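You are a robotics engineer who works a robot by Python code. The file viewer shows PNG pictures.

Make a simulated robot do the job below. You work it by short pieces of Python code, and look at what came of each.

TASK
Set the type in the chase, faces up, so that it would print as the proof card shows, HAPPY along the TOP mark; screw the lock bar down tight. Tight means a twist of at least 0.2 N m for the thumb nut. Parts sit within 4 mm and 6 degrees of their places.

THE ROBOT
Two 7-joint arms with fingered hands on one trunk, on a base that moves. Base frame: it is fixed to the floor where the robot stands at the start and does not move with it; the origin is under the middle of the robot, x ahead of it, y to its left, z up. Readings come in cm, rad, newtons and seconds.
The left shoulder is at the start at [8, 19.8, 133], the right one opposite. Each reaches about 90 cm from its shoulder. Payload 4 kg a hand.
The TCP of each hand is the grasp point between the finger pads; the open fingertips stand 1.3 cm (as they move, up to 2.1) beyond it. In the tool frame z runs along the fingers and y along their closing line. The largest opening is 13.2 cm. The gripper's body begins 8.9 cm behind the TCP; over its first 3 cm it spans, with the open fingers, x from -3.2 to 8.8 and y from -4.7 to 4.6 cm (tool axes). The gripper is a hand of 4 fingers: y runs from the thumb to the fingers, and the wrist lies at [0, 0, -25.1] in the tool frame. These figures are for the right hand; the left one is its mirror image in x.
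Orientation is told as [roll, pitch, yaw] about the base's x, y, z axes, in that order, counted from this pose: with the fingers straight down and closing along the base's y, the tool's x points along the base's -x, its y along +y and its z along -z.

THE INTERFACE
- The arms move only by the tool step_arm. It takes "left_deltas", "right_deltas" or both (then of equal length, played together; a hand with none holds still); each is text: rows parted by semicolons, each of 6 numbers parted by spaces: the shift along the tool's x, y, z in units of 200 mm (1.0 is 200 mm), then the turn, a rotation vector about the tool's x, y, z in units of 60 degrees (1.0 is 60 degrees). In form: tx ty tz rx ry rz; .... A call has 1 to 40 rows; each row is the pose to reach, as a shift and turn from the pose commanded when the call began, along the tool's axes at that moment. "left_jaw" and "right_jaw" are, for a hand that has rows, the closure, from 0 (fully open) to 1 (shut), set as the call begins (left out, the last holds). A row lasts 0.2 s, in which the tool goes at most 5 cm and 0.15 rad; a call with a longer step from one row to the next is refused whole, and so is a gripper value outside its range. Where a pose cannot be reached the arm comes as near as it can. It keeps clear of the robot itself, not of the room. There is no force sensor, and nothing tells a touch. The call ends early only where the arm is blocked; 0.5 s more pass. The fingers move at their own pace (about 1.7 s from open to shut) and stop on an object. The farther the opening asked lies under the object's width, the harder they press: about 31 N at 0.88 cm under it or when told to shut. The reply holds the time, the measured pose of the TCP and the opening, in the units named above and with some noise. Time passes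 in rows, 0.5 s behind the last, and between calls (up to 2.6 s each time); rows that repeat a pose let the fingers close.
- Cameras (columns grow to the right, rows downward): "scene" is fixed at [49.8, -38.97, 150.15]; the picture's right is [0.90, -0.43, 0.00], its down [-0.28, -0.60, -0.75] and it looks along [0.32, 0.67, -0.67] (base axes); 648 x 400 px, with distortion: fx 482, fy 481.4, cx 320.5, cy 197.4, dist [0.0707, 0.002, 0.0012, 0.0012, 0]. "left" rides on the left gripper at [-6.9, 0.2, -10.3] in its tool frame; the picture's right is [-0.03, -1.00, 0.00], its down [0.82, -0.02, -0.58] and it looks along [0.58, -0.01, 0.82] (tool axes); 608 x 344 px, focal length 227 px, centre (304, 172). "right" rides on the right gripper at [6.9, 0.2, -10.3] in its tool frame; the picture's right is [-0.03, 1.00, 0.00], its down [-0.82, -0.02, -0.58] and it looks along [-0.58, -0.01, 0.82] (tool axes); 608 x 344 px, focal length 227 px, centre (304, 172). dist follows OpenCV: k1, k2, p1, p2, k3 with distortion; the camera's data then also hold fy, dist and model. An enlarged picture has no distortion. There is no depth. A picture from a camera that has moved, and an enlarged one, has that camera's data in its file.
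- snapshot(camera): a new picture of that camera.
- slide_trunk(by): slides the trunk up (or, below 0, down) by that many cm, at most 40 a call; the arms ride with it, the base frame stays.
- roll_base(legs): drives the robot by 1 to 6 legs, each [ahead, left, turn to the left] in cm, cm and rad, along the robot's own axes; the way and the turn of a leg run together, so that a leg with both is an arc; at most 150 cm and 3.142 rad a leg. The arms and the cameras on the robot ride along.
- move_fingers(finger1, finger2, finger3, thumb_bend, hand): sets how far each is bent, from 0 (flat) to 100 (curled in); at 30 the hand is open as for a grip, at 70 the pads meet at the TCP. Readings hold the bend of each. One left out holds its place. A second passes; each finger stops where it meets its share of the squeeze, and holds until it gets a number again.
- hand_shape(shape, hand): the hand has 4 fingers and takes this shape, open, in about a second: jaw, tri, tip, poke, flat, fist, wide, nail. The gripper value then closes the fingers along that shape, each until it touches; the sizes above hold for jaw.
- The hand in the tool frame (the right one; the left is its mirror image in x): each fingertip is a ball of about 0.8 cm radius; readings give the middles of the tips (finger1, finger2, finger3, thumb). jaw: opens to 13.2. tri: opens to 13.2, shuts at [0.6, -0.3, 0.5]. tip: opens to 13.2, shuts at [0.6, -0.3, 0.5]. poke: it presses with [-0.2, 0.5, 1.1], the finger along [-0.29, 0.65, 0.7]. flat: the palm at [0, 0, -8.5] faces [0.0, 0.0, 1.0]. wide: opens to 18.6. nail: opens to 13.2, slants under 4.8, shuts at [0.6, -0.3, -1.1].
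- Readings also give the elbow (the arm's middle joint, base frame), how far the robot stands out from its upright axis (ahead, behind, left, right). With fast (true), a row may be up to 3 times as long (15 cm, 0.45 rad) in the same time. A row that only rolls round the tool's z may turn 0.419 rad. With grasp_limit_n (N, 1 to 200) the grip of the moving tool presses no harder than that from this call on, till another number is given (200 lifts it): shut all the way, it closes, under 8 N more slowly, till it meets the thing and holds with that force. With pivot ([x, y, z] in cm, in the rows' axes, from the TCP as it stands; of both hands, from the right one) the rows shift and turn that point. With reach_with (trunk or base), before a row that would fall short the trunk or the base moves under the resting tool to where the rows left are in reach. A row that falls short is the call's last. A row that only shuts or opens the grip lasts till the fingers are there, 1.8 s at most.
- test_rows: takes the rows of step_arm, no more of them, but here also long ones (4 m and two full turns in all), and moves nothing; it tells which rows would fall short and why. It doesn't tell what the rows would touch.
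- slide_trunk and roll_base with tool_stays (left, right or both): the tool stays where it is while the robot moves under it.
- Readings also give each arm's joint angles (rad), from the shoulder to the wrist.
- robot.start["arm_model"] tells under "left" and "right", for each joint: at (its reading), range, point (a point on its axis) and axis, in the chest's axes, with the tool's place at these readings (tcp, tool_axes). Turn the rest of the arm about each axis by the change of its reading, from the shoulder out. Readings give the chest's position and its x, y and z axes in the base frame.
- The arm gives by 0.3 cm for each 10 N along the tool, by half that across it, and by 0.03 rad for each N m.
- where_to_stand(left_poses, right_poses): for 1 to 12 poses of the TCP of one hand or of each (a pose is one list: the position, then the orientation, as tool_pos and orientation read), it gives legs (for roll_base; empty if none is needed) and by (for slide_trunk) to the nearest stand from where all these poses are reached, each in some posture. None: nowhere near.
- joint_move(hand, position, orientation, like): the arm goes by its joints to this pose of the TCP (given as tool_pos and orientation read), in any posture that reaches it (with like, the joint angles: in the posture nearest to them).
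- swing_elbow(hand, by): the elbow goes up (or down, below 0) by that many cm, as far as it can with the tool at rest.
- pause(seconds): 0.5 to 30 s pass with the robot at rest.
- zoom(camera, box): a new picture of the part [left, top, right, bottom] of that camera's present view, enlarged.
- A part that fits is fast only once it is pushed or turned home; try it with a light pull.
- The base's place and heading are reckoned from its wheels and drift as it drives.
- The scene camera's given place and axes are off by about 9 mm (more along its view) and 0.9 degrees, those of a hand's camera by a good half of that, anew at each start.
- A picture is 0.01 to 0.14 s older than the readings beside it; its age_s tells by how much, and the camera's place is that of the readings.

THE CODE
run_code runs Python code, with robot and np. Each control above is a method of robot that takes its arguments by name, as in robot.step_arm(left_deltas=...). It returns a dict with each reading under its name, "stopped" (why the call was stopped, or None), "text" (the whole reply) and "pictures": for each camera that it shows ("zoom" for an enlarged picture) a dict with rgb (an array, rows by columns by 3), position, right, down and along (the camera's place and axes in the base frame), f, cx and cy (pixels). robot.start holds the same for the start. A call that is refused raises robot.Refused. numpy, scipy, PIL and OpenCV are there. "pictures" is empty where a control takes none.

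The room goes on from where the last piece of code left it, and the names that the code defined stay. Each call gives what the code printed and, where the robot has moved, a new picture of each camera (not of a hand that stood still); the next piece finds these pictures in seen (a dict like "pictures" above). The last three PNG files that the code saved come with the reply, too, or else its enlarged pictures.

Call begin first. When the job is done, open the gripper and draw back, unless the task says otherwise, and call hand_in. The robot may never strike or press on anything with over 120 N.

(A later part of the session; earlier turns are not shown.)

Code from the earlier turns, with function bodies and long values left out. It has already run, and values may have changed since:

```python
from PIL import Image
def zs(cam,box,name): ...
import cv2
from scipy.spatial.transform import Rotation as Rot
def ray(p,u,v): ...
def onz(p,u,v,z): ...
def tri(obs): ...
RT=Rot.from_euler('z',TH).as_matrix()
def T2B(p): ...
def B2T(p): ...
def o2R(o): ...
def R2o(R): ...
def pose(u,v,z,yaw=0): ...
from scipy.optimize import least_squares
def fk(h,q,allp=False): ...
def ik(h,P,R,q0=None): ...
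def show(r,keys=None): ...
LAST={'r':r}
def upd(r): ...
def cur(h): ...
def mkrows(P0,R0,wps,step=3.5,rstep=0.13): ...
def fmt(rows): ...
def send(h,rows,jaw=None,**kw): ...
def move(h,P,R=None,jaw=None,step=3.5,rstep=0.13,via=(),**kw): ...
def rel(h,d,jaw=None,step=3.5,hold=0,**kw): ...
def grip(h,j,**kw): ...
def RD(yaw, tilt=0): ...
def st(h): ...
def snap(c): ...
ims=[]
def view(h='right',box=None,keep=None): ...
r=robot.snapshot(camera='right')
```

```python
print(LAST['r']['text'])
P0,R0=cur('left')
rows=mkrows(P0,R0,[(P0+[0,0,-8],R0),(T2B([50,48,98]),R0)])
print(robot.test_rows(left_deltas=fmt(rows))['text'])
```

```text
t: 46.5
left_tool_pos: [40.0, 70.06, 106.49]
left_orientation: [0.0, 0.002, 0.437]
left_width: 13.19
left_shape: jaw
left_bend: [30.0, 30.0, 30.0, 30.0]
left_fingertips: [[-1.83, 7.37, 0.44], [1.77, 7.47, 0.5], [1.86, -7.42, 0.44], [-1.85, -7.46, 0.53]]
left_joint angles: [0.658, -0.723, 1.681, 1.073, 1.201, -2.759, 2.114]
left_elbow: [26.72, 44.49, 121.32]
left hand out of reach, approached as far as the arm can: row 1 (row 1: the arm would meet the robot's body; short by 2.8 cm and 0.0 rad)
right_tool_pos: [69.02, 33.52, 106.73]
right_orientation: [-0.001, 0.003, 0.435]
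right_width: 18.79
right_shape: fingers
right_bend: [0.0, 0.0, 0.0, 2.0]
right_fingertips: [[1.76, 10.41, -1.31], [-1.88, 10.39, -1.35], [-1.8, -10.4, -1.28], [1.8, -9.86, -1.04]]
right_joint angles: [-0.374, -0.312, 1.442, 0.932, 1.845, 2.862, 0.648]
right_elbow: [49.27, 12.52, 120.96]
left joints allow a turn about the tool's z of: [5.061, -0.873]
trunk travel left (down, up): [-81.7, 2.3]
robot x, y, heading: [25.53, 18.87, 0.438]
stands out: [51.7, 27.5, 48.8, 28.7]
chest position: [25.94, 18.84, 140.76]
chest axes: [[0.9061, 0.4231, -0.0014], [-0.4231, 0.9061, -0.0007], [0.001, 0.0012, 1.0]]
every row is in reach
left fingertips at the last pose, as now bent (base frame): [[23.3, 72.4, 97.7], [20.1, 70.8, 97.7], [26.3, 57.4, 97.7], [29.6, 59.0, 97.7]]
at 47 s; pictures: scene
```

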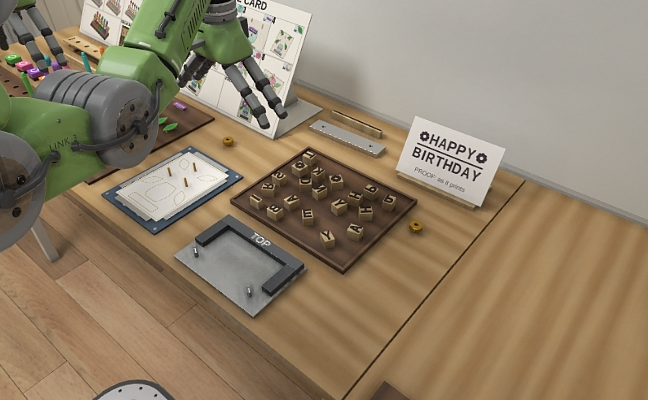

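```python
def send(h,rows,jaw=None,**kw):
    a={h+'_deltas':fmt(rows)}
    if jaw is not None:a[h+'_jaw']=float(jaw)
    r=upd(robot.step_arm(**a,**kw))
    if r['stopped']:print('STOPPED',r['stopped'])
    for l in r['text'].split('\n'):
        if l.split(':')[0] not in r and not l.startswith(h+' joints allow'): print('  >>',l)
    return r
def view(h='right',box=None):
    r=robot.snapshot(camera=h) if box is None else robot.zoom(camera=h,box=[int(b) for b in box])
    p=dict(r['pictures'][h if box is None else 'zoom'])
    if h!='scene':
        p['P'],p['R']=cur(h)
    p['hand']=h
    return p
def save(n,*ps,ax=0):
    ims=[p['rgb'] if isinstance(p,dict) else p for p in ps]
    Image.fromarray(np.concatenate(ims,ax)).save(n)
grip('left',0.8)
upd(robot.slide_trunk(by=-6))
st('right')
# camera mount in tool frame
p=view();print(p['R'].T@(p['position']-p['P']),p['R'].T@p['right'],p['R'].T@p['down'],p['R'].T@p['along'])
def test(h,wps):
    P0,R0=cur(h);t=robot.test_rows(**{h+'_deltas':fmt(mkrows(P0,R0,wps,step=8,rstep=0.3))})['text'];return t.split('\n')[0] if t.startswith('every') else t
for tilt in [0.3,-0.3]:
    print(tilt,RT.T@RD(0,tilt)[:,0],RT.T@RD(0,tilt)[:,2])
```

```text
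right T [ 76.746   0.875 100.83 ] rpy [-0.001  0.003 -0.006] w 18.79 q [-0.375, -0.311, 1.424, 0.948, 1.843, 2.864, 0.648]
[  7.154   0.157 -10.339] [-0.024  1.    -0.001] [-0.815 -0.02  -0.579] [-0.579 -0.013  0.816]
0.3 [-0.955  0.     0.296] [-0.296  0.    -0.955]
-0.3 [-0.955  0.    -0.296] [ 0.296 -0.    -0.955]
at 50 s; pictures: scene, right, left
```

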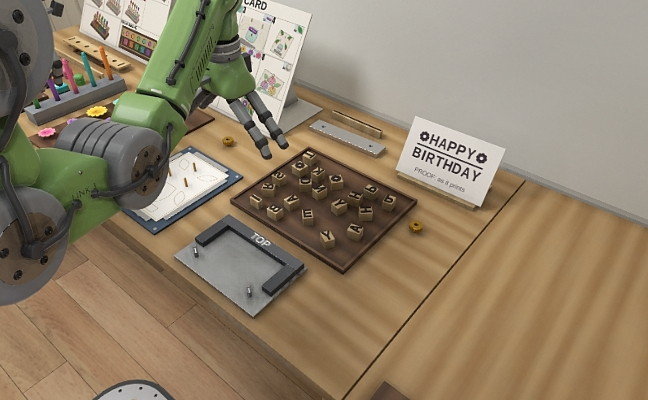

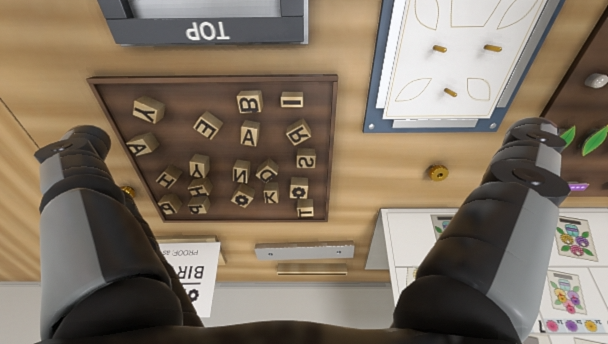

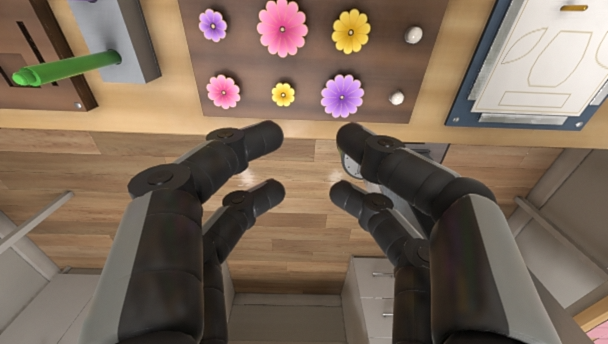

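```python
CAMP=np.array([6.9,0.2,-10.3]);CAMA=np.array([-0.579,-0.013,0.816])
def lookpose(target,yaw,tilt,z):
    R=RD(yaw,tilt);a=R@CAMA;c=R@CAMP
    cz=z+c[2];s=(target[2]-cz)/a[2]
    return T2B(target)-a*s-c,R
CAL=[]
for yaw,tilt,z in [(0,0.0,95),(0.8,0.2,96),(1.57,0.3,96),(2.3,0.3,96),(3.1,0.35,96)]:
    P,R=lookpose([85,-9,83],yaw,tilt,z)
    print(yaw,B2T(P),test('right',[(P,R)]))
    move('right',P,R);upd(robot.pause(seconds=0.6));st('right')
    p=view('right',[122,69,486,275]);CAL.append(p)
    print(p['R'].T@(p['position']-p['P']))
save('a.png',*CAL[:3]);save('b.png',*CAL[3:])
```

```text
0 [76.077 -8.845 95.   ] every row is in reach
right T [75.931 -8.935 94.8  ] rpy [-0.001  0.002 -0.004] w 18.79 q [-0.134, -0.461, 1.293, 1.127, 2.101, 2.571, 0.665]
[  7.04    0.156 -10.336]
0.8 [ 80.627 -13.291  96.   ] every row is in reach
move err [0.324 0.134 0.1  ] 0.011
right T [ 80.963 -13.29   96.11 ] rpy [-0.004  0.198  0.808] w 18.79 q [-0.096, -0.152, 1.428, 0.527, 1.991, 2.531, -0.194]
[  6.886   0.373 -10.257]
1.57 [ 84.856 -13.617  96.   ] every row is in reach
right T [ 84.785 -13.557  96.   ] rpy [-0.001  0.295  1.564] w 18.79 q [-0.168, -0.101, 1.415, 0.449, 2.025, 2.262, -0.709]
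[  6.775   0.209 -10.285]
2.3 [ 87.972 -12.536  96.   ] every row is in reach
right T [ 87.739 -12.64   95.93 ] rpy [0.    0.302 2.302] w 18.79 q [-0.157, -0.216, 1.466, 0.538, 2.239, 1.977, -1.26]
[  6.951   0.155 -10.382]
3.1 [88.894 -9.299 96.   ] every row is in reach
move err [0.072 0.136 0.29 ] 0.006
right T [88.894 -9.304 96.05 ] rpy [-0.001  0.347 -3.181] w 18.79 q [-0.12, -0.36, 1.524, 0.649, 2.539, 1.772, -1.967]
[  6.982   0.051 -10.31 ]
at 62 s; pictures: scene, right, a.png, b.png
```

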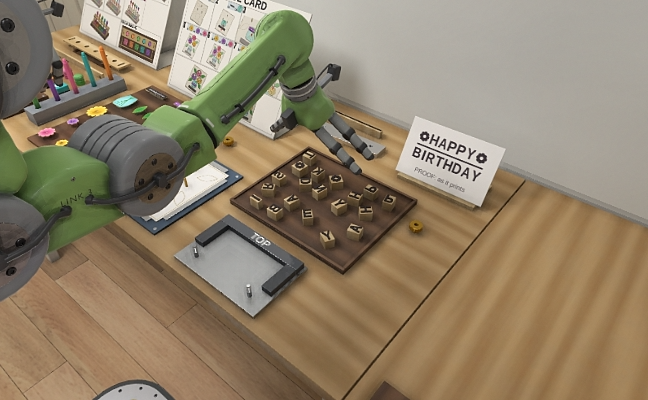

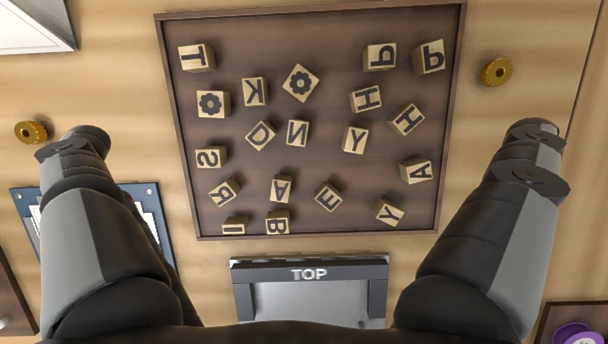

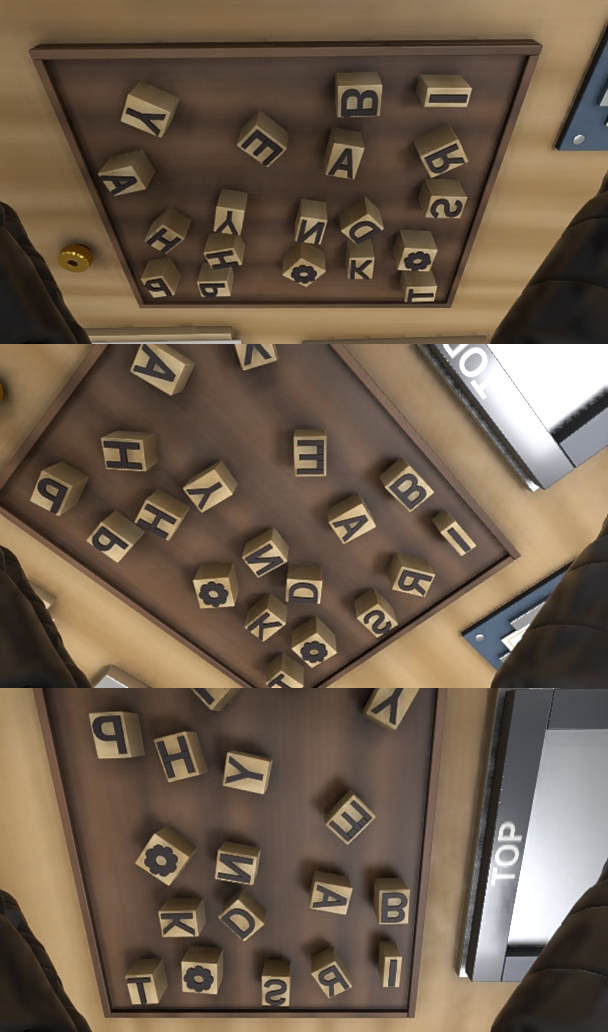

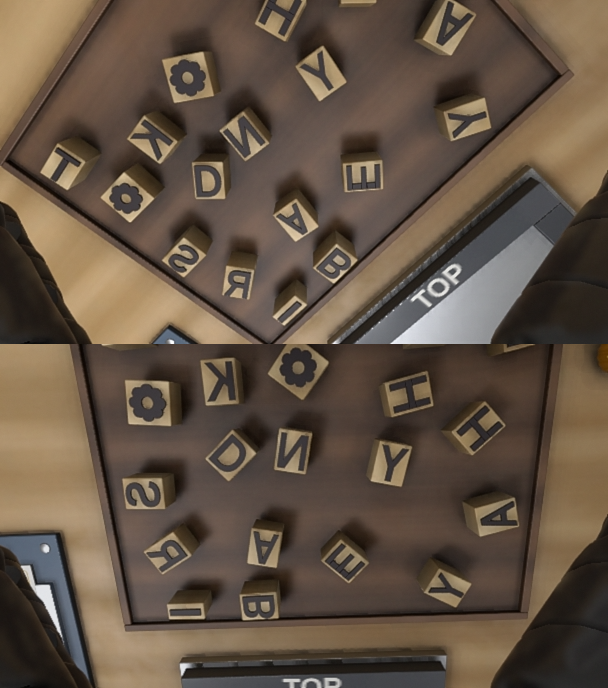

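```python
import time
t0=time.time()
for i in range(5):
    r=upd(robot.pause(seconds=0.5));p=view('right')
    print(r['t'],r['right_tool_pos'],r['right_orientation'],r['chest position'],p['position'],p['along'],p['right'])
for i in range(3):
    p=view('right',[122,0,486,206]);print(p['position'],p['along'])
CAL.append(p)
for i in range(4):
    r=send('right',[np.zeros(6)]);p=view('right')
    print(r['t'],r['right_tool_pos'],r['right_orientation'],r['chest position'],p['position'],p['along'],p['right'])
print(time.time()-t0)
```

```text
62.1 [84.35, 29.53, 96.06] [-0.001, 0.347, -2.74] [25.93, 18.8, 134.97] [ 87.19  30.68 108.13] [-0.249 -0.09  -0.964] [ 0.369 -0.929 -0.009]
62.6 [84.35, 29.53, 96.06] [-0.001, 0.347, -2.74] [25.93, 18.8, 134.97] [ 87.19  30.68 108.13] [-0.249 -0.09  -0.964] [ 0.369 -0.929 -0.009]
63.1 [84.35, 29.53, 96.06] [-0.001, 0.347, -2.74] [25.93, 18.8, 134.97] [ 87.19  30.68 108.13] [-0.249 -0.09  -0.964] [ 0.369 -0.929 -0.009]
63.6 [84.35, 29.53, 96.06] [-0.001, 0.347, -2.74] [25.93, 18.8, 134.97] [ 87.19  30.68 108.13] [-0.249 -0.09  -0.964] [ 0.369 -0.929 -0.009]
64.1 [84.35, 29.53, 96.06] [-0.001, 0.347, -2.74] [25.93, 18.8, 134.97] [ 87.19  30.68 108.13] [-0.249 -0.09  -0.964] [ 0.369 -0.929 -0.009]
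[ 87.19  30.68 108.13] [-0.249 -0.09  -0.964]
[ 87.19  30.68 108.13] [-0.249 -0.09  -0.964]
[ 87.19  30.68 108.13] [-0.249 -0.09  -0.964]
64.4 [84.35, 29.53, 96.06] [-0.001, 0.347, -2.74] [25.93, 18.8, 134.97] [ 87.19  30.68 108.13] [-0.249 -0.09  -0.964] [ 0.369 -0.929 -0.009]
64.7 [84.35, 29.53, 96.06] [-0.001, 0.347, -2.74] [25.93, 18.8, 134.97] [ 87.19  30.68 108.13] [-0.249 -0.09  -0.964] [ 0.369 -0.929 -0.009]
65.0 [84.35, 29.53, 96.06] [-0.001, 0.347, -2.74] [25.93, 18.8, 134.97] [ 87.19  30.68 108.13] [-0.249 -0.09  -0.964] [ 0.369 -0.929 -0.009]
65.3 [84.35, 29.53, 96.06] [-0.001, 0.347, -2.74] [25.93, 18.8, 134.97] [ 87.19  30.68 108.13] [-0.249 -0.09  -0.964] [ 0.369 -0.929 -0.009]
15.096352338790894
at 65 s; pictures: scene, 108_zoom.png, 109_zoom.png, 110_zoom.png
```

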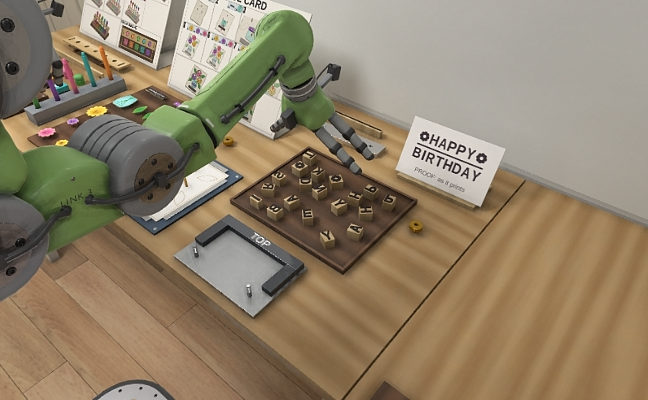

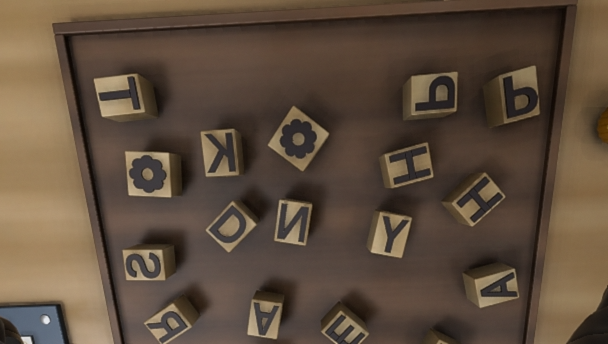

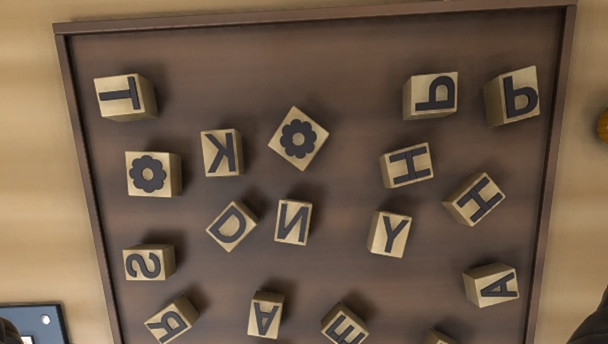

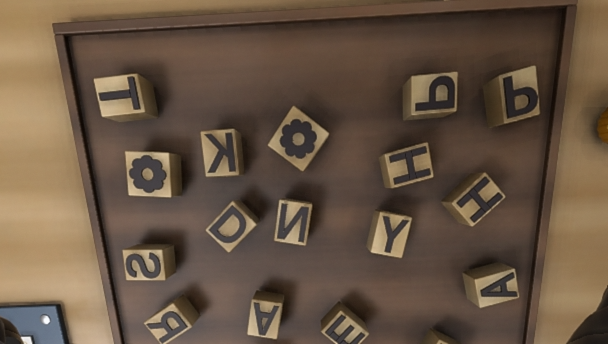

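```python
def proj(p,X):
    X=np.atleast_2d(X)-p['position'];z=X@p['along']
    return np.stack([p['cx']+p['f']*(X@p['right'])/z,p['cy']+p['f']*(X@p['down'])/z],1)
def zoomat(h,X,half,base=None):
    b=base or view(h);u,v=proj(b,X)[0];hw=half;hh=half*344/608
    u=np.clip(u,hw,608-hw);v=np.clip(v,hh,344-hh)
    return view(h,[round(u-hw),round(v-hh),round(u+hw),round(v+hh)])
CH=[]
for yaw,tilt,z in [(3.1,0.3,94),(2.3,0.25,94),(1.57,0.2,94),(0.8,0.1,94),(0,0.0,94),(-0.8,0.0,94),(-1.57,0.1,94)]:
    P,R=lookpose([68,-8,83],yaw,tilt,z)
    t=test('right',[(P,R)]);print(yaw,B2T(P),t)
    if not t.startswith('every'):continue
    move('right',P,R);upd(robot.pause(seconds=0.6));st('right')
    p=zoomat('right',T2B([66,-8,83]),170);CH.append(p)
save('a.png',*CH[:4]);save('b.png',*CH[4:])
```

```text
3.1 [71.953 -8.277 94.   ] every row is in reach
move err [ 0.128  0.313 -0.04 ] 0.006
right T [72.171 -8.068 93.96 ] rpy [ 0.     0.303 -3.187] w 18.79 q [-0.234, -1.009, 1.443, 1.47, 2.416, 1.97, -1.958]
2.3 [ 70.97  -11.498  94.   ] every row is in reach
right T [ 70.926 -11.737  94.19 ] rpy [0.002 0.25  2.305] w 18.79 q [-0.244, -0.852, 1.375, 1.443, 2.053, 2.332, -1.429]
1.57 [ 67.877 -13.239  94.   ] every row is in reach
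right T [ 67.941 -13.048  93.89 ] rpy [-0.002  0.199  1.568] w 18.79 q [-0.199, -0.834, 1.405, 1.389, 1.833, 2.637, -0.981]
0.8 [ 63.283 -12.674  94.   ] every row is in reach
right T [ 63.202 -12.592  94.1  ] rpy [0.002 0.103 0.799] w 18.79 q [-0.12, -0.944, 1.361, 1.546, 1.831, 2.798, -0.379]
0 [59.786 -7.861 94.   ] every row is in reach
right T [59.75  -8.099 93.95 ] rpy [0.001 0.003 0.002] w 18.79 q [-0.274, -0.916, 1.056, 1.908, 1.894, 2.81, 0.592]
-0.8 [62.377 -2.011 94.   ] every row is in reach
right T [62.33  -1.764 94.07 ] rpy [-0.001 -0.004 -0.8  ] w 18.79 q [-0.483, -0.75, 1.054, 1.717, 1.97, 2.721, 1.681]
-1.57 [68.123 -1.361 94.   ] every row is in reach
right T [68.295 -1.45  93.84 ] rpy [ 0.     0.098 -1.573] w 18.79 q [-0.33, -0.478, 0.869, 1.67, 2.063, 2.737, 2.335]
at 82 s; pictures: scene, right, a.png, b.png
```

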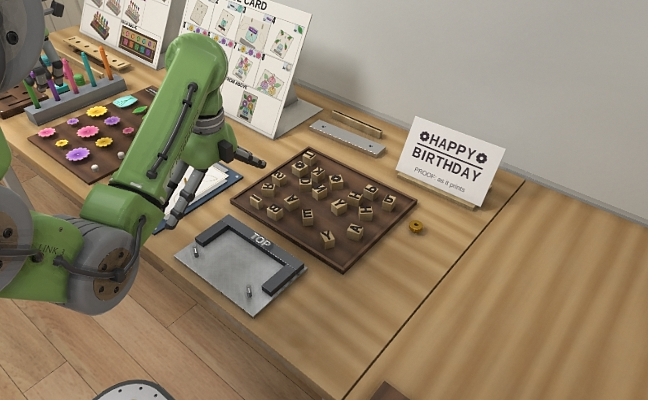

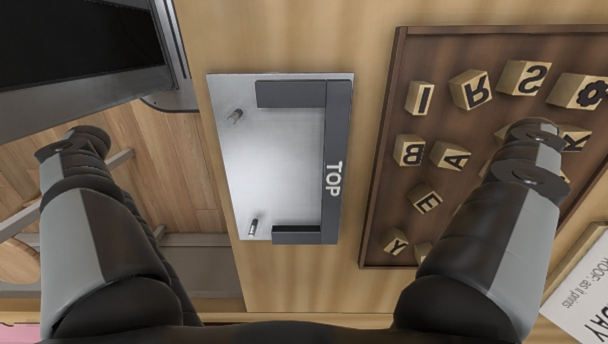

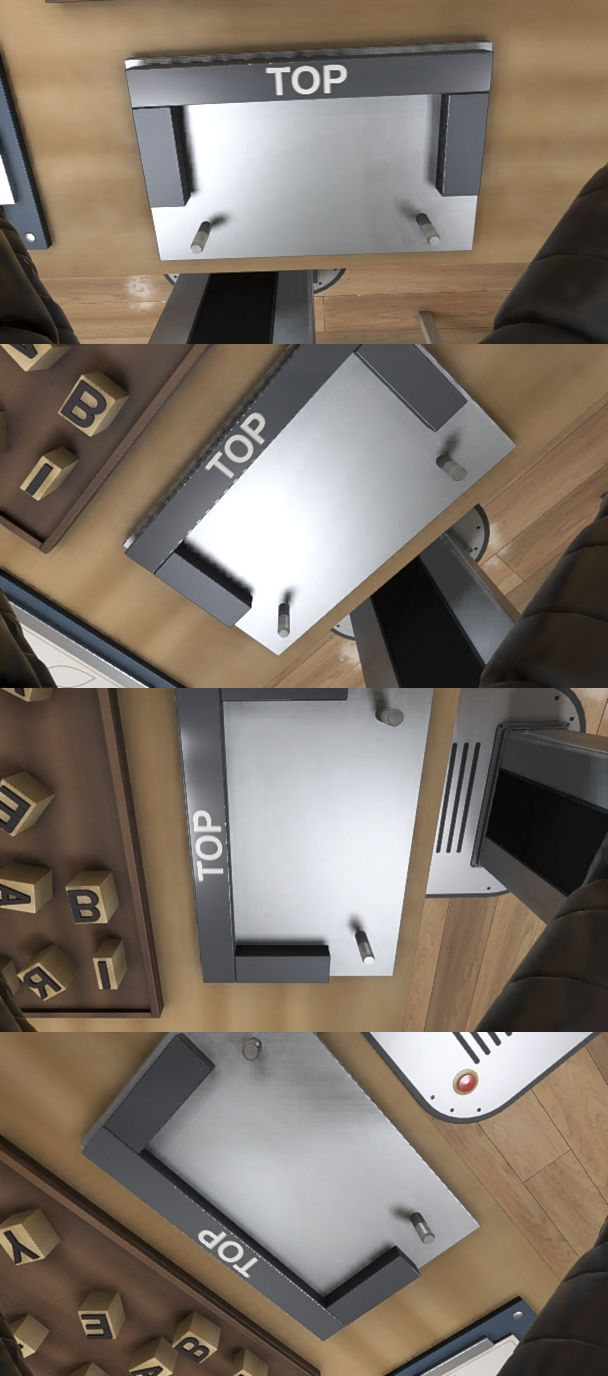

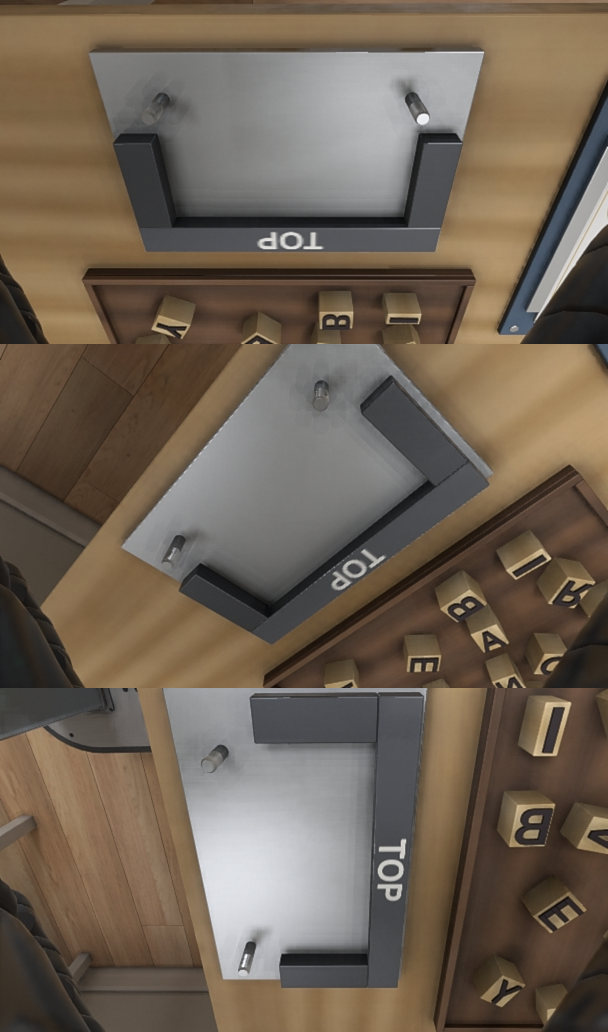

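```python
for yaw,tilt,z in [(-1.57,0.25,96),(-0.8,0.2,96),(0,0.25,96)]:
    P,R=lookpose([84,-9,83],yaw,tilt,z)
    t=test('right',[(P,R)]);print(yaw,B2T(P),t)
    if not t.startswith('every'):continue
    move('right',P,R);upd(robot.pause(seconds=0.6));st('right')
    CAL.append(zoomat('right',T2B([85,-9,84]),170))
def ortho(p,z,ur,vr,res=0.04,interp=cv2.INTER_CUBIC):
    us=np.arange(ur[1],ur[0],-res);vs=np.arange(vr[1],vr[0],-res)
    V,U=np.meshgrid(vs,us)
    X=np.stack([U.ravel(),V.ravel(),np.full(U.size,z)],1)@RT.T
    uv=proj(p,X).reshape(U.shape+(2,)).astype(np.float32)-0.5
    return cv2.remap(p['rgb'],uv[...,0],uv[...,1],interp)
ALL=CAL+CH
sift=cv2.SIFT_create(contrastThreshold=0.03)
UR,VR,RES,ZZ=(54,100),(-28,10),0.05,84.3
feats=[]
for p in ALL:
    o=ortho(p,ZZ,UR,VR,RES);g=cv2.cvtColor(o,cv2.COLOR_RGB2GRAY)
    m=cv2.erode((g>0).astype(np.uint8),np.ones((15,15)))
    k,d=sift.detectAndCompute(g,m)
    xy=np.array([a.pt for a in k]);sz=np.array([a.size for a in k]);an=np.array([a.angle for a in k])
    W=np.stack([UR[1]-xy[:,1]*RES,VR[1]-xy[:,0]*RES,np.full(len(xy),ZZ)],1)
    feats.append((W,proj(p,W@RT.T),d,sz,an))
pairs=[]
bf=cv2.BFMatcher()
for i in range(len(ALL)):
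    for j in range(i+1,len(ALL)):
        for m in bf.match(feats[i][2],feats[j][2]):
            a,b=m.queryIdx,m.trainIdx
            if m.distance<170 and np.linalg.norm(feats[i][0][a]-feats[j][0][b])<1.5 and feats[i][3][a]<14 and abs((feats[i][4][a]-feats[j][4][b]+180)%360-180)<15:
                pairs.append((i,a,j,b))
print(len(pairs));from collections import Counter
print(Counter([p[0] for p in pairs]+[p[2] for p in pairs]))
```

```text
-1.57 [84.139 -3.644 96.   ] every row is in reach
right T [84.112 -3.785 96.13 ] rpy [ 0.001  0.253 -1.568] w 18.79 q [-0.087, 0.11, 0.639, 1.279, 2.325, 2.635, 2.244]
-0.8 [79.839 -4.503 96.   ] every row is in reach
right T [79.902 -4.341 95.85 ] rpy [ 0.003  0.201 -0.798] w 18.79 q [-0.134, -0.077, 1.042, 0.96, 2.11, 2.772, 1.36]
0 [78.644 -8.856 96.   ] every row is in reach
right T [78.67  -9.012 96.02 ] rpy [-0.001  0.252 -0.006] w 18.79 q [-0.11, -0.113, 1.358, 0.52, 2.018, 2.704, 0.538]
3660
Counter({4: 827, 8: 814, 3: 774, 1: 734, 5: 731, 2: 677, 7: 639, 6: 593, 0: 517, 10: 206, 12: 176, 15: 160, 11: 155, 14: 118, 13: 103, 9: 96})
at 89 s; pictures: scene, right, 160_zoom.png, 165_zoom.png, 170_zoom.png
```

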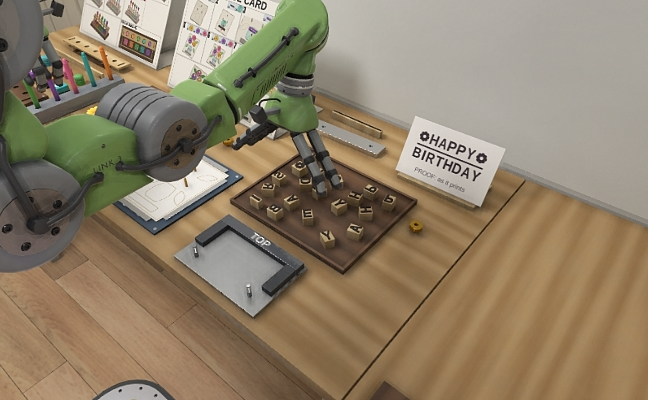

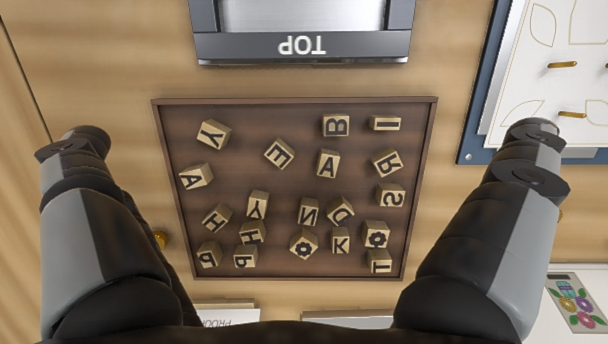

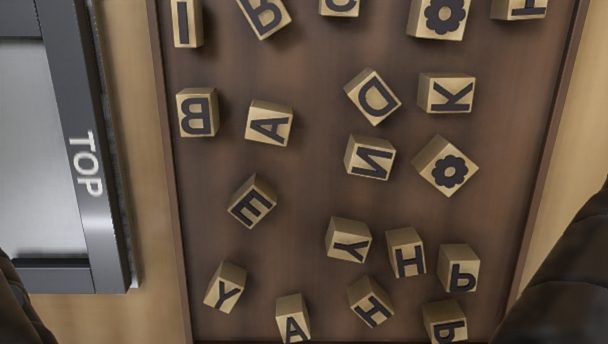

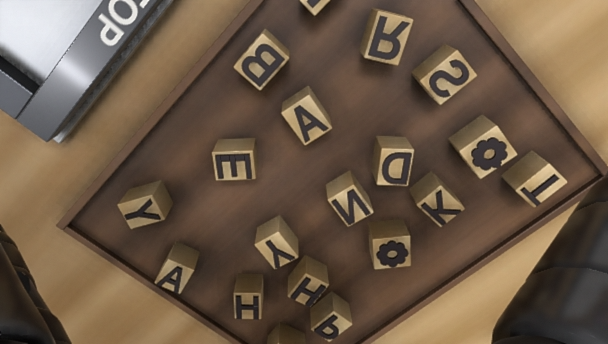

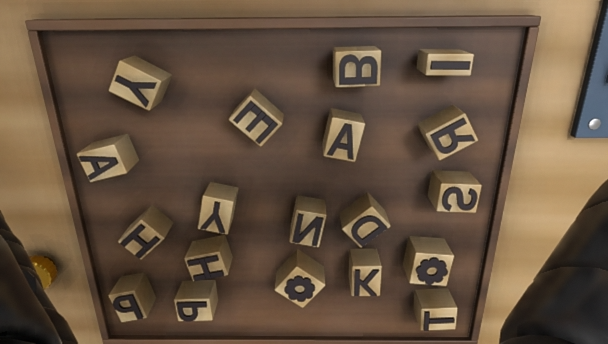

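```python
par={}
def find(x):
    while par.setdefault(x,x)!=x:
        par[x]=par[par[x]];x=par[x]
    return x
for i,a,j,b in pairs: par[find((i,a))]=find((j,b))
tr={}
for x in list(par):tr.setdefault(find(x),[]).append(x)
tracks=[t for t in tr.values() if len(t)>=3 and len(set(i for i,_ in t))==len(t)]
print(len(tracks))
oi=np.array([i for t in tracks for i,a in t]);ot=np.array([k for k,t in enumerate(tracks) for _ in t]);ouv=np.array([feats[i][1][a] for t in tracks for i,a in t])
def camR(p):
    M=np.stack([p['right'],p['down'],p['along']],1);U,_,Vt=np.linalg.svd(M);return U@Vt
C0=np.array([p['position'] for p in ALL]);CR0=np.array([camR(p) for p in ALL]);F=np.array([p['f'] for p in ALL]);CC=np.array([[p['cx'],p['cy']] for p in ALL])
def cams(x):
    d=x[6:].reshape(-1,6)
    C=C0+CR0@x[:3]+d[:,:3];R=CR0@Rot.from_rotvec(x[3:6]).as_matrix()@Rot.from_rotvec(d[:,3:]).as_matrix()
    return C,R
def pts(C,R,w):
    dn=np.c_[(ouv-CC[oi])/F[oi,None],np.ones(len(oi))];d=np.einsum('nij,nj->ni',R[oi],dn);d/=np.linalg.norm(d,axis=1)[:,None]
    M=(np.eye(3)-d[:,:,None]*d[:,None,:])*w[:,None,None];A=np.zeros((len(tracks),3,3));b=np.zeros((len(tracks),3))
    np.add.at(A,ot,M);np.add.at(b,ot,np.einsum('nij,nj->ni',M,C[oi]))
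    return np.linalg.solve(A+1e-9*np.eye(3),b[...,None])[...,0]
def reproj(x,w):
    C,R=cams(x);X=pts(C,R,w);Y=np.einsum('nji,nj->ni',R[oi],X[ot]-C[oi])
    return Y[:,:2]/Y[:,2:]*F[oi,None]+CC[oi]-ouv,X
w=np.ones(len(oi));x=np.zeros(6+6*len(ALL))
for it in range(4):
    def f(x):
        e,_=reproj(x,w);d=x[6:].reshape(-1,6)
        return np.r_[(e*np.sqrt(w)[:,None]).ravel()/0.5,(d[:,:3]/0.06).ravel(),(d[:,3:]/0.002).ravel(),x[:3]/0.5,x[3:6]/0.01]
    x=least_squares(f,x).x;e,X=reproj(x,w);en=np.linalg.norm(e,axis=1);w=1/(1+(en/0.6)**2)**2
    print(x[:6]*[1,1,1,57.3,57.3,57.3],np.median(en))
print(x[6:].reshape(-1,6)*[1,1,1,1000,1000,1000])
XT=X@RT;good=np.array([en[ot==k].max()<1 for k in range(len(tracks))])
print(np.histogram(XT[good&(XT[:,0]>74),2],bins=np.arange(82,86,0.1)))
print(XT[good&(XT[:,0]<72)])
```

```text
466
[ 0.313  0.189 -0.026 -0.45  -0.306 -0.207] 0.29561709876739206
[ 0.32   0.256 -0.004 -0.345 -0.326 -0.163] 0.20415340121396683
[ 0.321  0.274 -0.019 -0.322 -0.328 -0.164] 0.18738651570318482
[ 0.322  0.279 -0.024 -0.316 -0.33  -0.161] 0.17722650118103145
[[ 0.045  0.037 -0.064  0.284  0.913  0.603]
 [ 0.016 -0.016 -0.028  0.23  -0.448 -0.498]
 [ 0.013 -0.068  0.028  0.702  0.067 -0.916]
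 [-0.009  0.07  -0.037  0.51  -0.628 -1.072]
 [-0.013 -0.033 -0.047 -0.129 -0.007  1.674]
 [-0.002 -0.035 -0.04  -0.252 -0.088  1.851]
 [-0.023 -0.036  0.028 -0.914 -0.741 -0.11 ]
 [-0.022  0.053  0.078 -0.512  0.959 -1.774]
 [ 0.015  0.016 -0.064 -0.208 -0.047  0.048]
 [ 0.039 -0.039  0.     0.54   1.302  0.008]
 [ 0.037  0.048 -0.002  0.445 -0.936 -0.334]
 [-0.015  0.035  0.062 -1.156 -0.595 -0.751]
 [-0.039 -0.019  0.023  0.395  0.221  0.532]
 [ 0.002 -0.002 -0.024  0.734  0.154 -0.359]
 [-0.036 -0.024  0.073 -1.73   0.963 -0.014]
 [-0.008  0.013  0.013  0.84  -1.318  1.   ]]
(array([  0,   0,   0,   1,   0,   0,   0,   0,   1,   0,   4,   1,   0,   0,   0,   0,   0,   0,   0,   0,   0,   0,   0,   0,   0,   1,   5, 129, 181,  30,
         0,   0,   0,   0,   0,   0,   0,   0,   0]), array([82. , 82.1, 82.2, 82.3, 82.4, 82.5, 82.6, 82.7, 82.8, 82.9, 83. , 83.1, 83.2, 83.3, 83.4, 83.5, 83.6, 83.7, 83.8, 83.9, 84. , 84.1, 84.2, 84.3, 84.4,
       84.5, 84.6, 84.7, 84.8, 84.9, 85. , 85.1, 85.2, 85.3, 85.4, 85.5, 85.6, 85.7, 85.8, 85.9]))
[[ 71.603  -9.911  83.94 ]
 [ 71.583 -10.352  83.943]
 [ 71.583 -10.352  83.943]
 [ 70.595 -10.477  83.883]
 [ 70.734  -9.9    83.938]
 [ 70.953 -10.231  83.938]
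 [ 71.746  -6.966  83.931]
 [ 70.816  -7.262  83.942]
 [ 70.816  -7.262  83.942]
 [ 71.589  -7.699  83.933]
 [ 71.589  -7.699  83.933]
 [ 71.961  -8.07   83.927]
 [ 71.355  -8.754  83.938]
 [ 71.921  -9.981  83.943]
 [ 71.215  -9.987  83.943]
 [ 70.736  -9.898  83.942]
 [ 70.954 -10.222  83.944]
 [ 71.581 -10.351  83.948]
 [ 71.221  -9.981  83.947]
 [ 71.743  -6.977  83.938]
 [ 70.818  -7.257  83.949]
 [ 70.818  -7.257  83.949]
 [ 70.748  -9.899  83.935]
 [ 71.918  -7.27   83.95 ]
 [ 71.21  -10.002  83.95 ]]
at 89 s; pictures: none, as the robot has not moved
```

```python
MOUNT={'right':x[:6].copy()}
def fix(p,C,R):
    q=dict(p);q['position']=C;q['right'],q['down'],q['along']=R[:,0],R[:,1],R[:,2];return q
C,R=cams(x);ALLC=[fix(p,C[i],R[i]) for i,p in enumerate(ALL)]
CAMP=np.mean([p['R'].T@(p['position']-p['P']) for p in ALL],0);print(CAMP,np.std([p['R'].T@(p['position']-p['P']) for p in ALL],0))
CAMR=Rot.from_matrix([p['R'].T@camR(p) for p in ALL]).mean().as_matrix();print(CAMR, np.std([Rot.from_matrix(CAMR.T@p['R'].T@camR(p)).as_rotvec() for p in ALL],0))
def view(h='right',box=None):
    r=robot.snapshot(camera=h) if box is None else robot.zoom(camera=h,box=[int(b) for b in box])
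    p=dict(r['pictures'][h if box is None else 'zoom']);p['hand']=h
    if h=='right':
        R=camR(p);p['R']=R@CAMR.T;p['P']=p['position']-p['R']@CAMP
    if h in MOUNT:
        R=camR(p);m=MOUNT[h];p=fix(p,p['position']+R@m[:3],R@Rot.from_rotvec(m[3:]).as_matrix())
    return p
def grid(o,ur,vr,res,stepcm=1,lab=2):
    o=o.copy();g=o.copy()
    for u in np.arange(np.ceil(ur[0]),ur[1],stepcm):
        y=int(round((ur[1]-u)/res));cv2.line(g,(0,y),(o.shape[1],y),(0,255,255),1)
    for v in np.arange(np.ceil(vr[0]),vr[1],stepcm):
        xx=int(round((vr[1]-v)/res));cv2.line(g,(xx,0),(xx,o.shape[0]),(0,255,255),1)
    o=cv2.addWeighted(o,0.8,g,0.2,0)
    for u in np.arange(np.ceil(ur[0]),ur[1],lab):cv2.putText(o,'%g'%u,(2,int((ur[1]-u)/res)+4),0,0.4,(255,0,0),1)
    for v in np.arange(np.ceil(vr[0]),vr[1],lab):cv2.putText(o,'%g'%v,(int((vr[1]-v)/res)-8,12),0,0.4,(255,0,0),1)
    return o
def medortho(ps,z,ur,vr,res):
    os_=np.array([ortho(p,z,ur,vr,res) for p in ps]).astype(np.float32)
    os_[os_.sum(-1)==0]=np.nan
    return np.nan_to_num(np.nanmedian(os_,0)).astype(np.uint8)
import warnings;warnings.filterwarnings('ignore')
ur,vr=(73,100),(-26,7)
save('a.png',grid(medortho(ALLC[:9],84.7,ur,vr,0.03),ur,vr,0.03))
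ur,vr=(56,74),(-21,4)
save('b.png',grid(medortho(ALLC[9:],83.94,ur,vr,0.025),ur,vr,0.025))
```

```text
[  6.916   0.178 -10.245] [0.095 0.086 0.097]
[[-0.025 -0.816 -0.577]
 [ 1.    -0.021 -0.014]
 [-0.001 -0.577  0.816]] [0.001 0.002 0.001]
at 89 s; pictures: a.png, b.png
```

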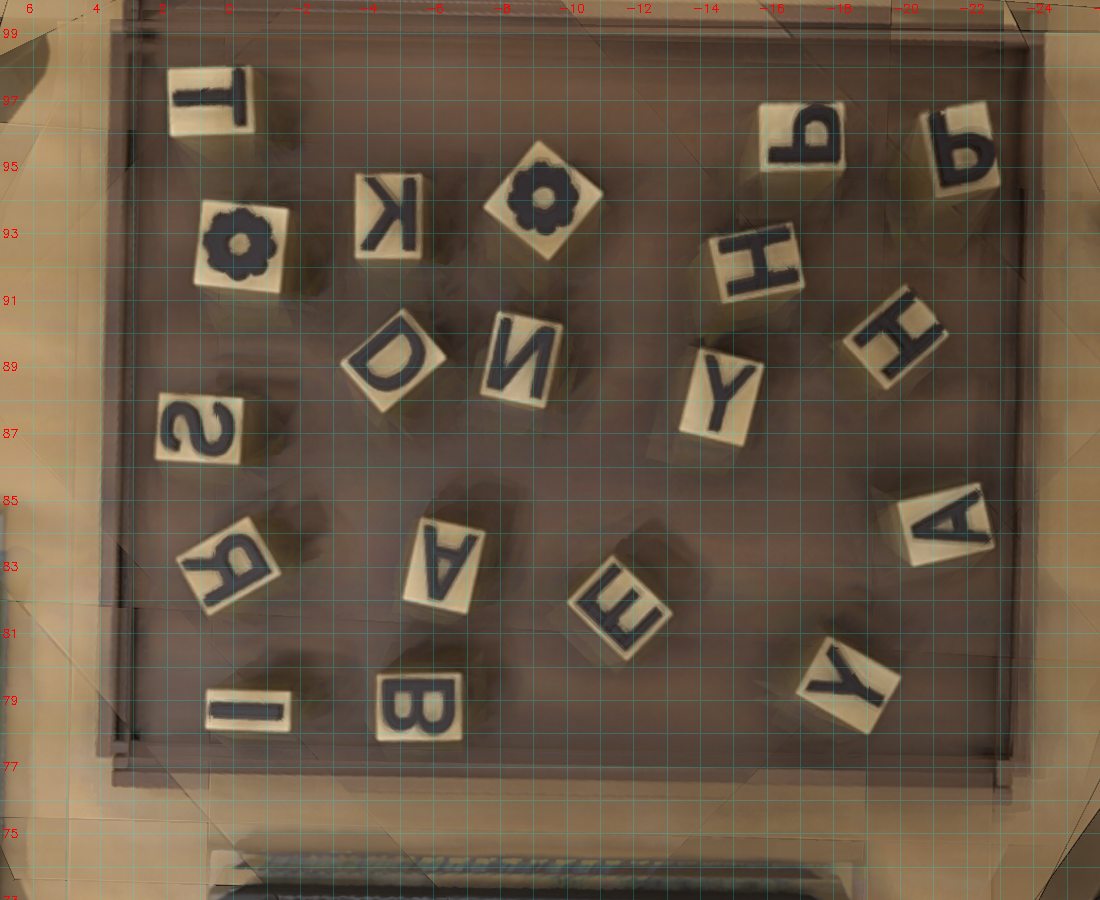

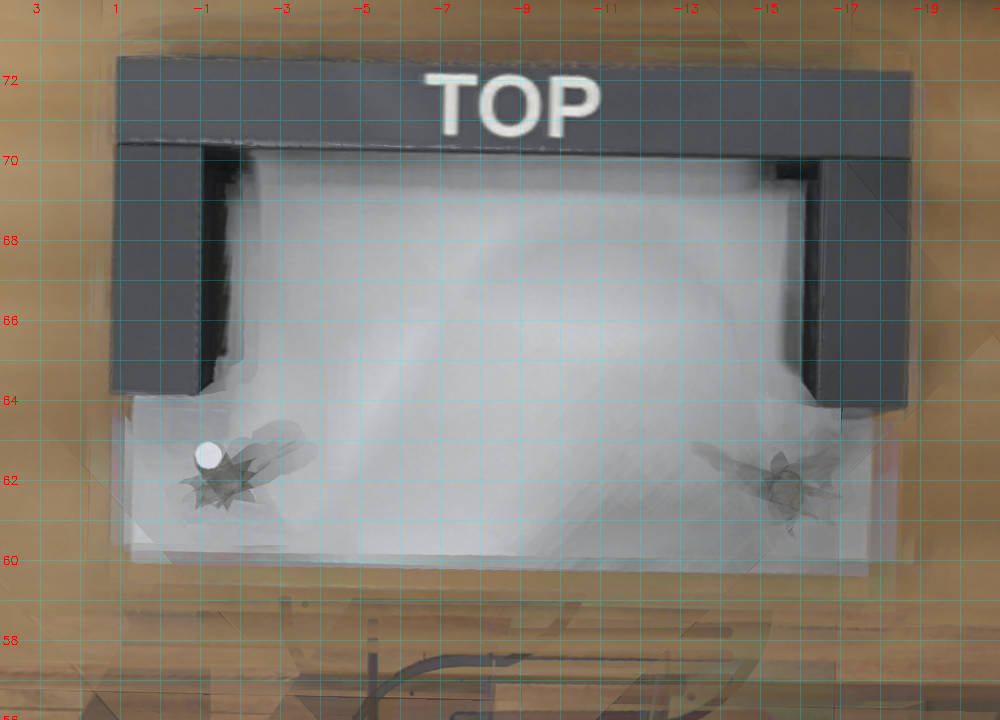

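```python
def fing(f1=None,f2=None,f3=None,th=None,h='right'):
    a={k:float(v) for k,v in dict(finger1=f1,finger2=f2,finger3=f3,thumb_bend=th).items() if v is not None}
    return upd(robot.move_fingers(hand=h,**a))
def toolplane(p,x,yr=(-8,8),zr=(-9,3),res=0.02):
    ys=np.arange(yr[0],yr[1],res);zs_=np.arange(zr[0],zr[1],res);Y,Z=np.meshgrid(ys,zs_)
    X=np.stack([np.full(Y.size,x),Y.ravel(),Z.ravel()],1)@p['R'].T+p['P']
    uv=proj(p,X).reshape(Y.shape+(2,)).astype(np.float32)-0.5
    o=cv2.remap(p['rgb'],uv[...,0],uv[...,1],cv2.INTER_CUBIC)
    o=(255*(o/255.)**0.6).astype(np.uint8);g=o.copy()
    for y in range(yr[0],yr[1]):cv2.line(g,(int((y-yr[0])/res),0),(int((y-yr[0])/res),o.shape[0]),(0,255,255),1);cv2.putText(o,str(y),(int((y-yr[0])/res),12),0,0.4,(255,0,0),1)
    for z in range(zr[0],zr[1]):cv2.line(g,(0,int((z-zr[0])/res)),(o.shape[1],int((z-zr[0])/res)),(0,255,255),1);cv2.putText(o,str(z),(0,int((z-zr[0])/res)),0,0.4,(255,0,0),1)
    return cv2.addWeighted(o,0.75,g,0.25,0)
move('right',T2B([75,-26,96]),RD(0,0.1))
r=fing(0,61,61,0);r=upd(robot.pause(seconds=0.6));print(r['right_fingertips'],r['right_bend'],r['right_width'])
p=view('right',[130,130,478,327]);o=toolplane(p,-1.8)
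for t in r['right_fingertips'][1:3]:
    cv2.circle(o,(int((t[1]+8)/0.02),int((t[2]+9)/0.02)),40,(255,0,0),1)
save('a.png',o)
save('b.png',view('scene',[200,130,340,260]))
ur,vr=(58,76),(-20,3)
ims=[]
for z in [82.5,82.75,83.0]:
    ims.append(medortho([ALLC[9],ALLC[13]],z,(59,64),(-20,3),0.025))
save('c.png',*ims)
```

```text
[[1.76, 10.41, -1.31], [-1.7, 3.47, 1.0], [-1.84, -3.25, 0.92], [1.8, -9.86, -1.04]] [0.0, 53.0, 53.0, 26.0] 18.77
at 92 s; pictures: scene, right, a.png, b.png, c.png
```

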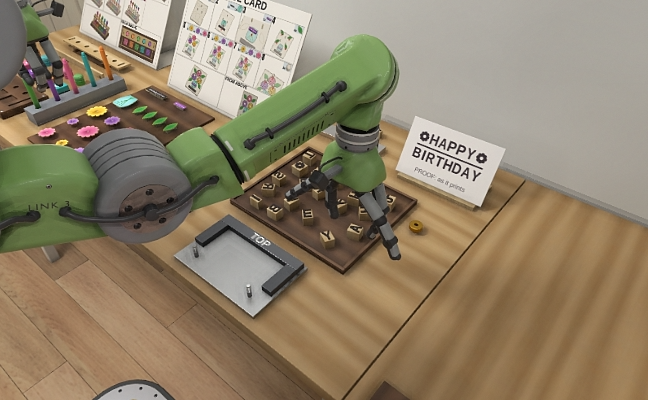

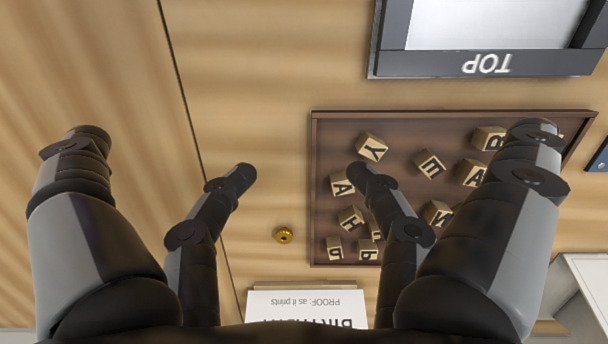

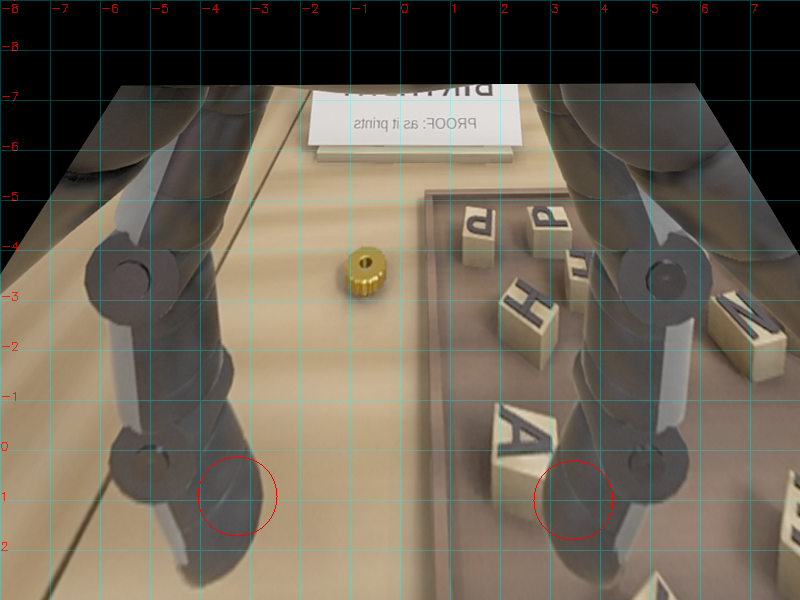

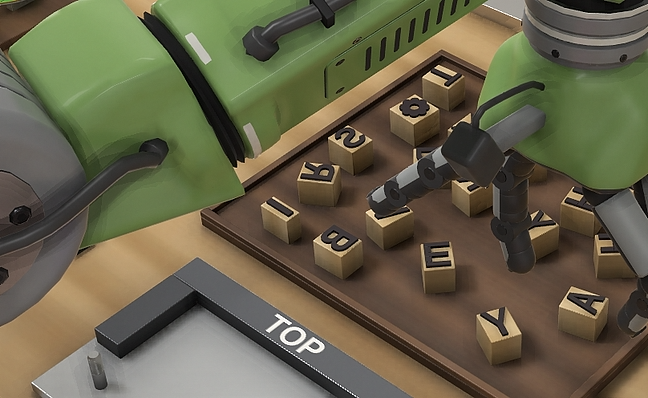

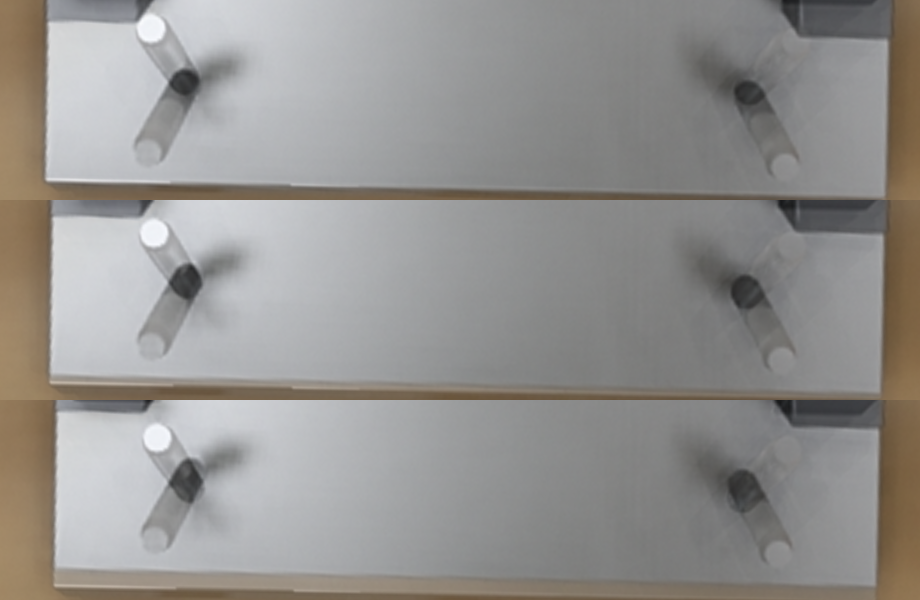

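```python
def fs(h='right'):
    r=LAST['r'];print(r['t'],r[h+'_bend'],r[h+'_width'],r[h+'_fingertips'])
upd(robot.pause(seconds=1));fs()
fing(None,61,61,None);fs()
upd(robot.pause(seconds=1));fs()
for b in [63,65,62,60,58,61]:
    fing(None,b,b,None);fs()
p=view('right',[130,130,478,327]);o=toolplane(p,-1.8)
for t in LAST['r']['right_fingertips'][1:3]:
    cv2.circle(o,(int((t[1]+8)/0.02),int((t[2]+9)/0.02)),40,(255,0,0),1)
save('a.png',o)
```

```text
93.1 [0.0, 61.0, 61.0, 29.0] 18.82 [[1.76, 10.41, -1.31], [-1.84, 2.32, 0.47], [-1.8, -2.33, 0.53], [1.79, -10.0, -1.03]]
93.9 [0.0, 61.0, 61.0, 29.0] 18.82 [[1.76, 10.41, -1.31], [-1.84, 2.32, 0.47], [-1.8, -2.33, 0.53], [1.79, -10.0, -1.03]]
94.9 [0.0, 61.0, 61.0, 29.0] 18.82 [[1.76, 10.41, -1.31], [-1.84, 2.32, 0.47], [-1.8, -2.33, 0.53], [1.79, -10.0, -1.03]]
95.8 [0.0, 63.0, 63.0, 29.0] 18.81 [[1.76, 10.41, -1.31], [-1.88, 1.96, 0.52], [-1.85, -1.92, 0.44], [1.79, -10.0, -1.03]]
96.7 [0.0, 65.0, 65.0, 29.0] 18.81 [[1.76, 10.41, -1.31], [-1.76, 1.57, 0.51], [-1.84, -1.68, 0.51], [1.79, -10.0, -1.03]]
97.6 [0.0, 62.0, 62.0, 29.0] 18.81 [[1.76, 10.41, -1.31], [-1.82, 2.05, 0.51], [-1.79, -2.08, 0.52], [1.79, -10.0, -1.03]]
98.5 [0.0, 60.0, 60.0, 29.0] 18.81 [[1.76, 10.41, -1.31], [-1.83, 2.37, 0.56], [-1.75, -2.43, 0.5], [1.79, -10.0, -1.03]]
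99.8 [0.0, 57.0, 57.0, 19.0] 18.77 [[1.76, 10.41, -1.31], [-1.83, 2.91, 0.48], [-1.81, -2.88, 0.46], [1.83, -9.94, -1.13]]
100.7 [0.0, 61.0, 61.0, 13.0] 18.69 [[1.76, 10.41, -1.31], [-1.76, 2.39, 0.48], [-1.79, -2.35, 0.5], [1.8, -9.78, -1.14]]
at 101 s; pictures: scene, a.png
```

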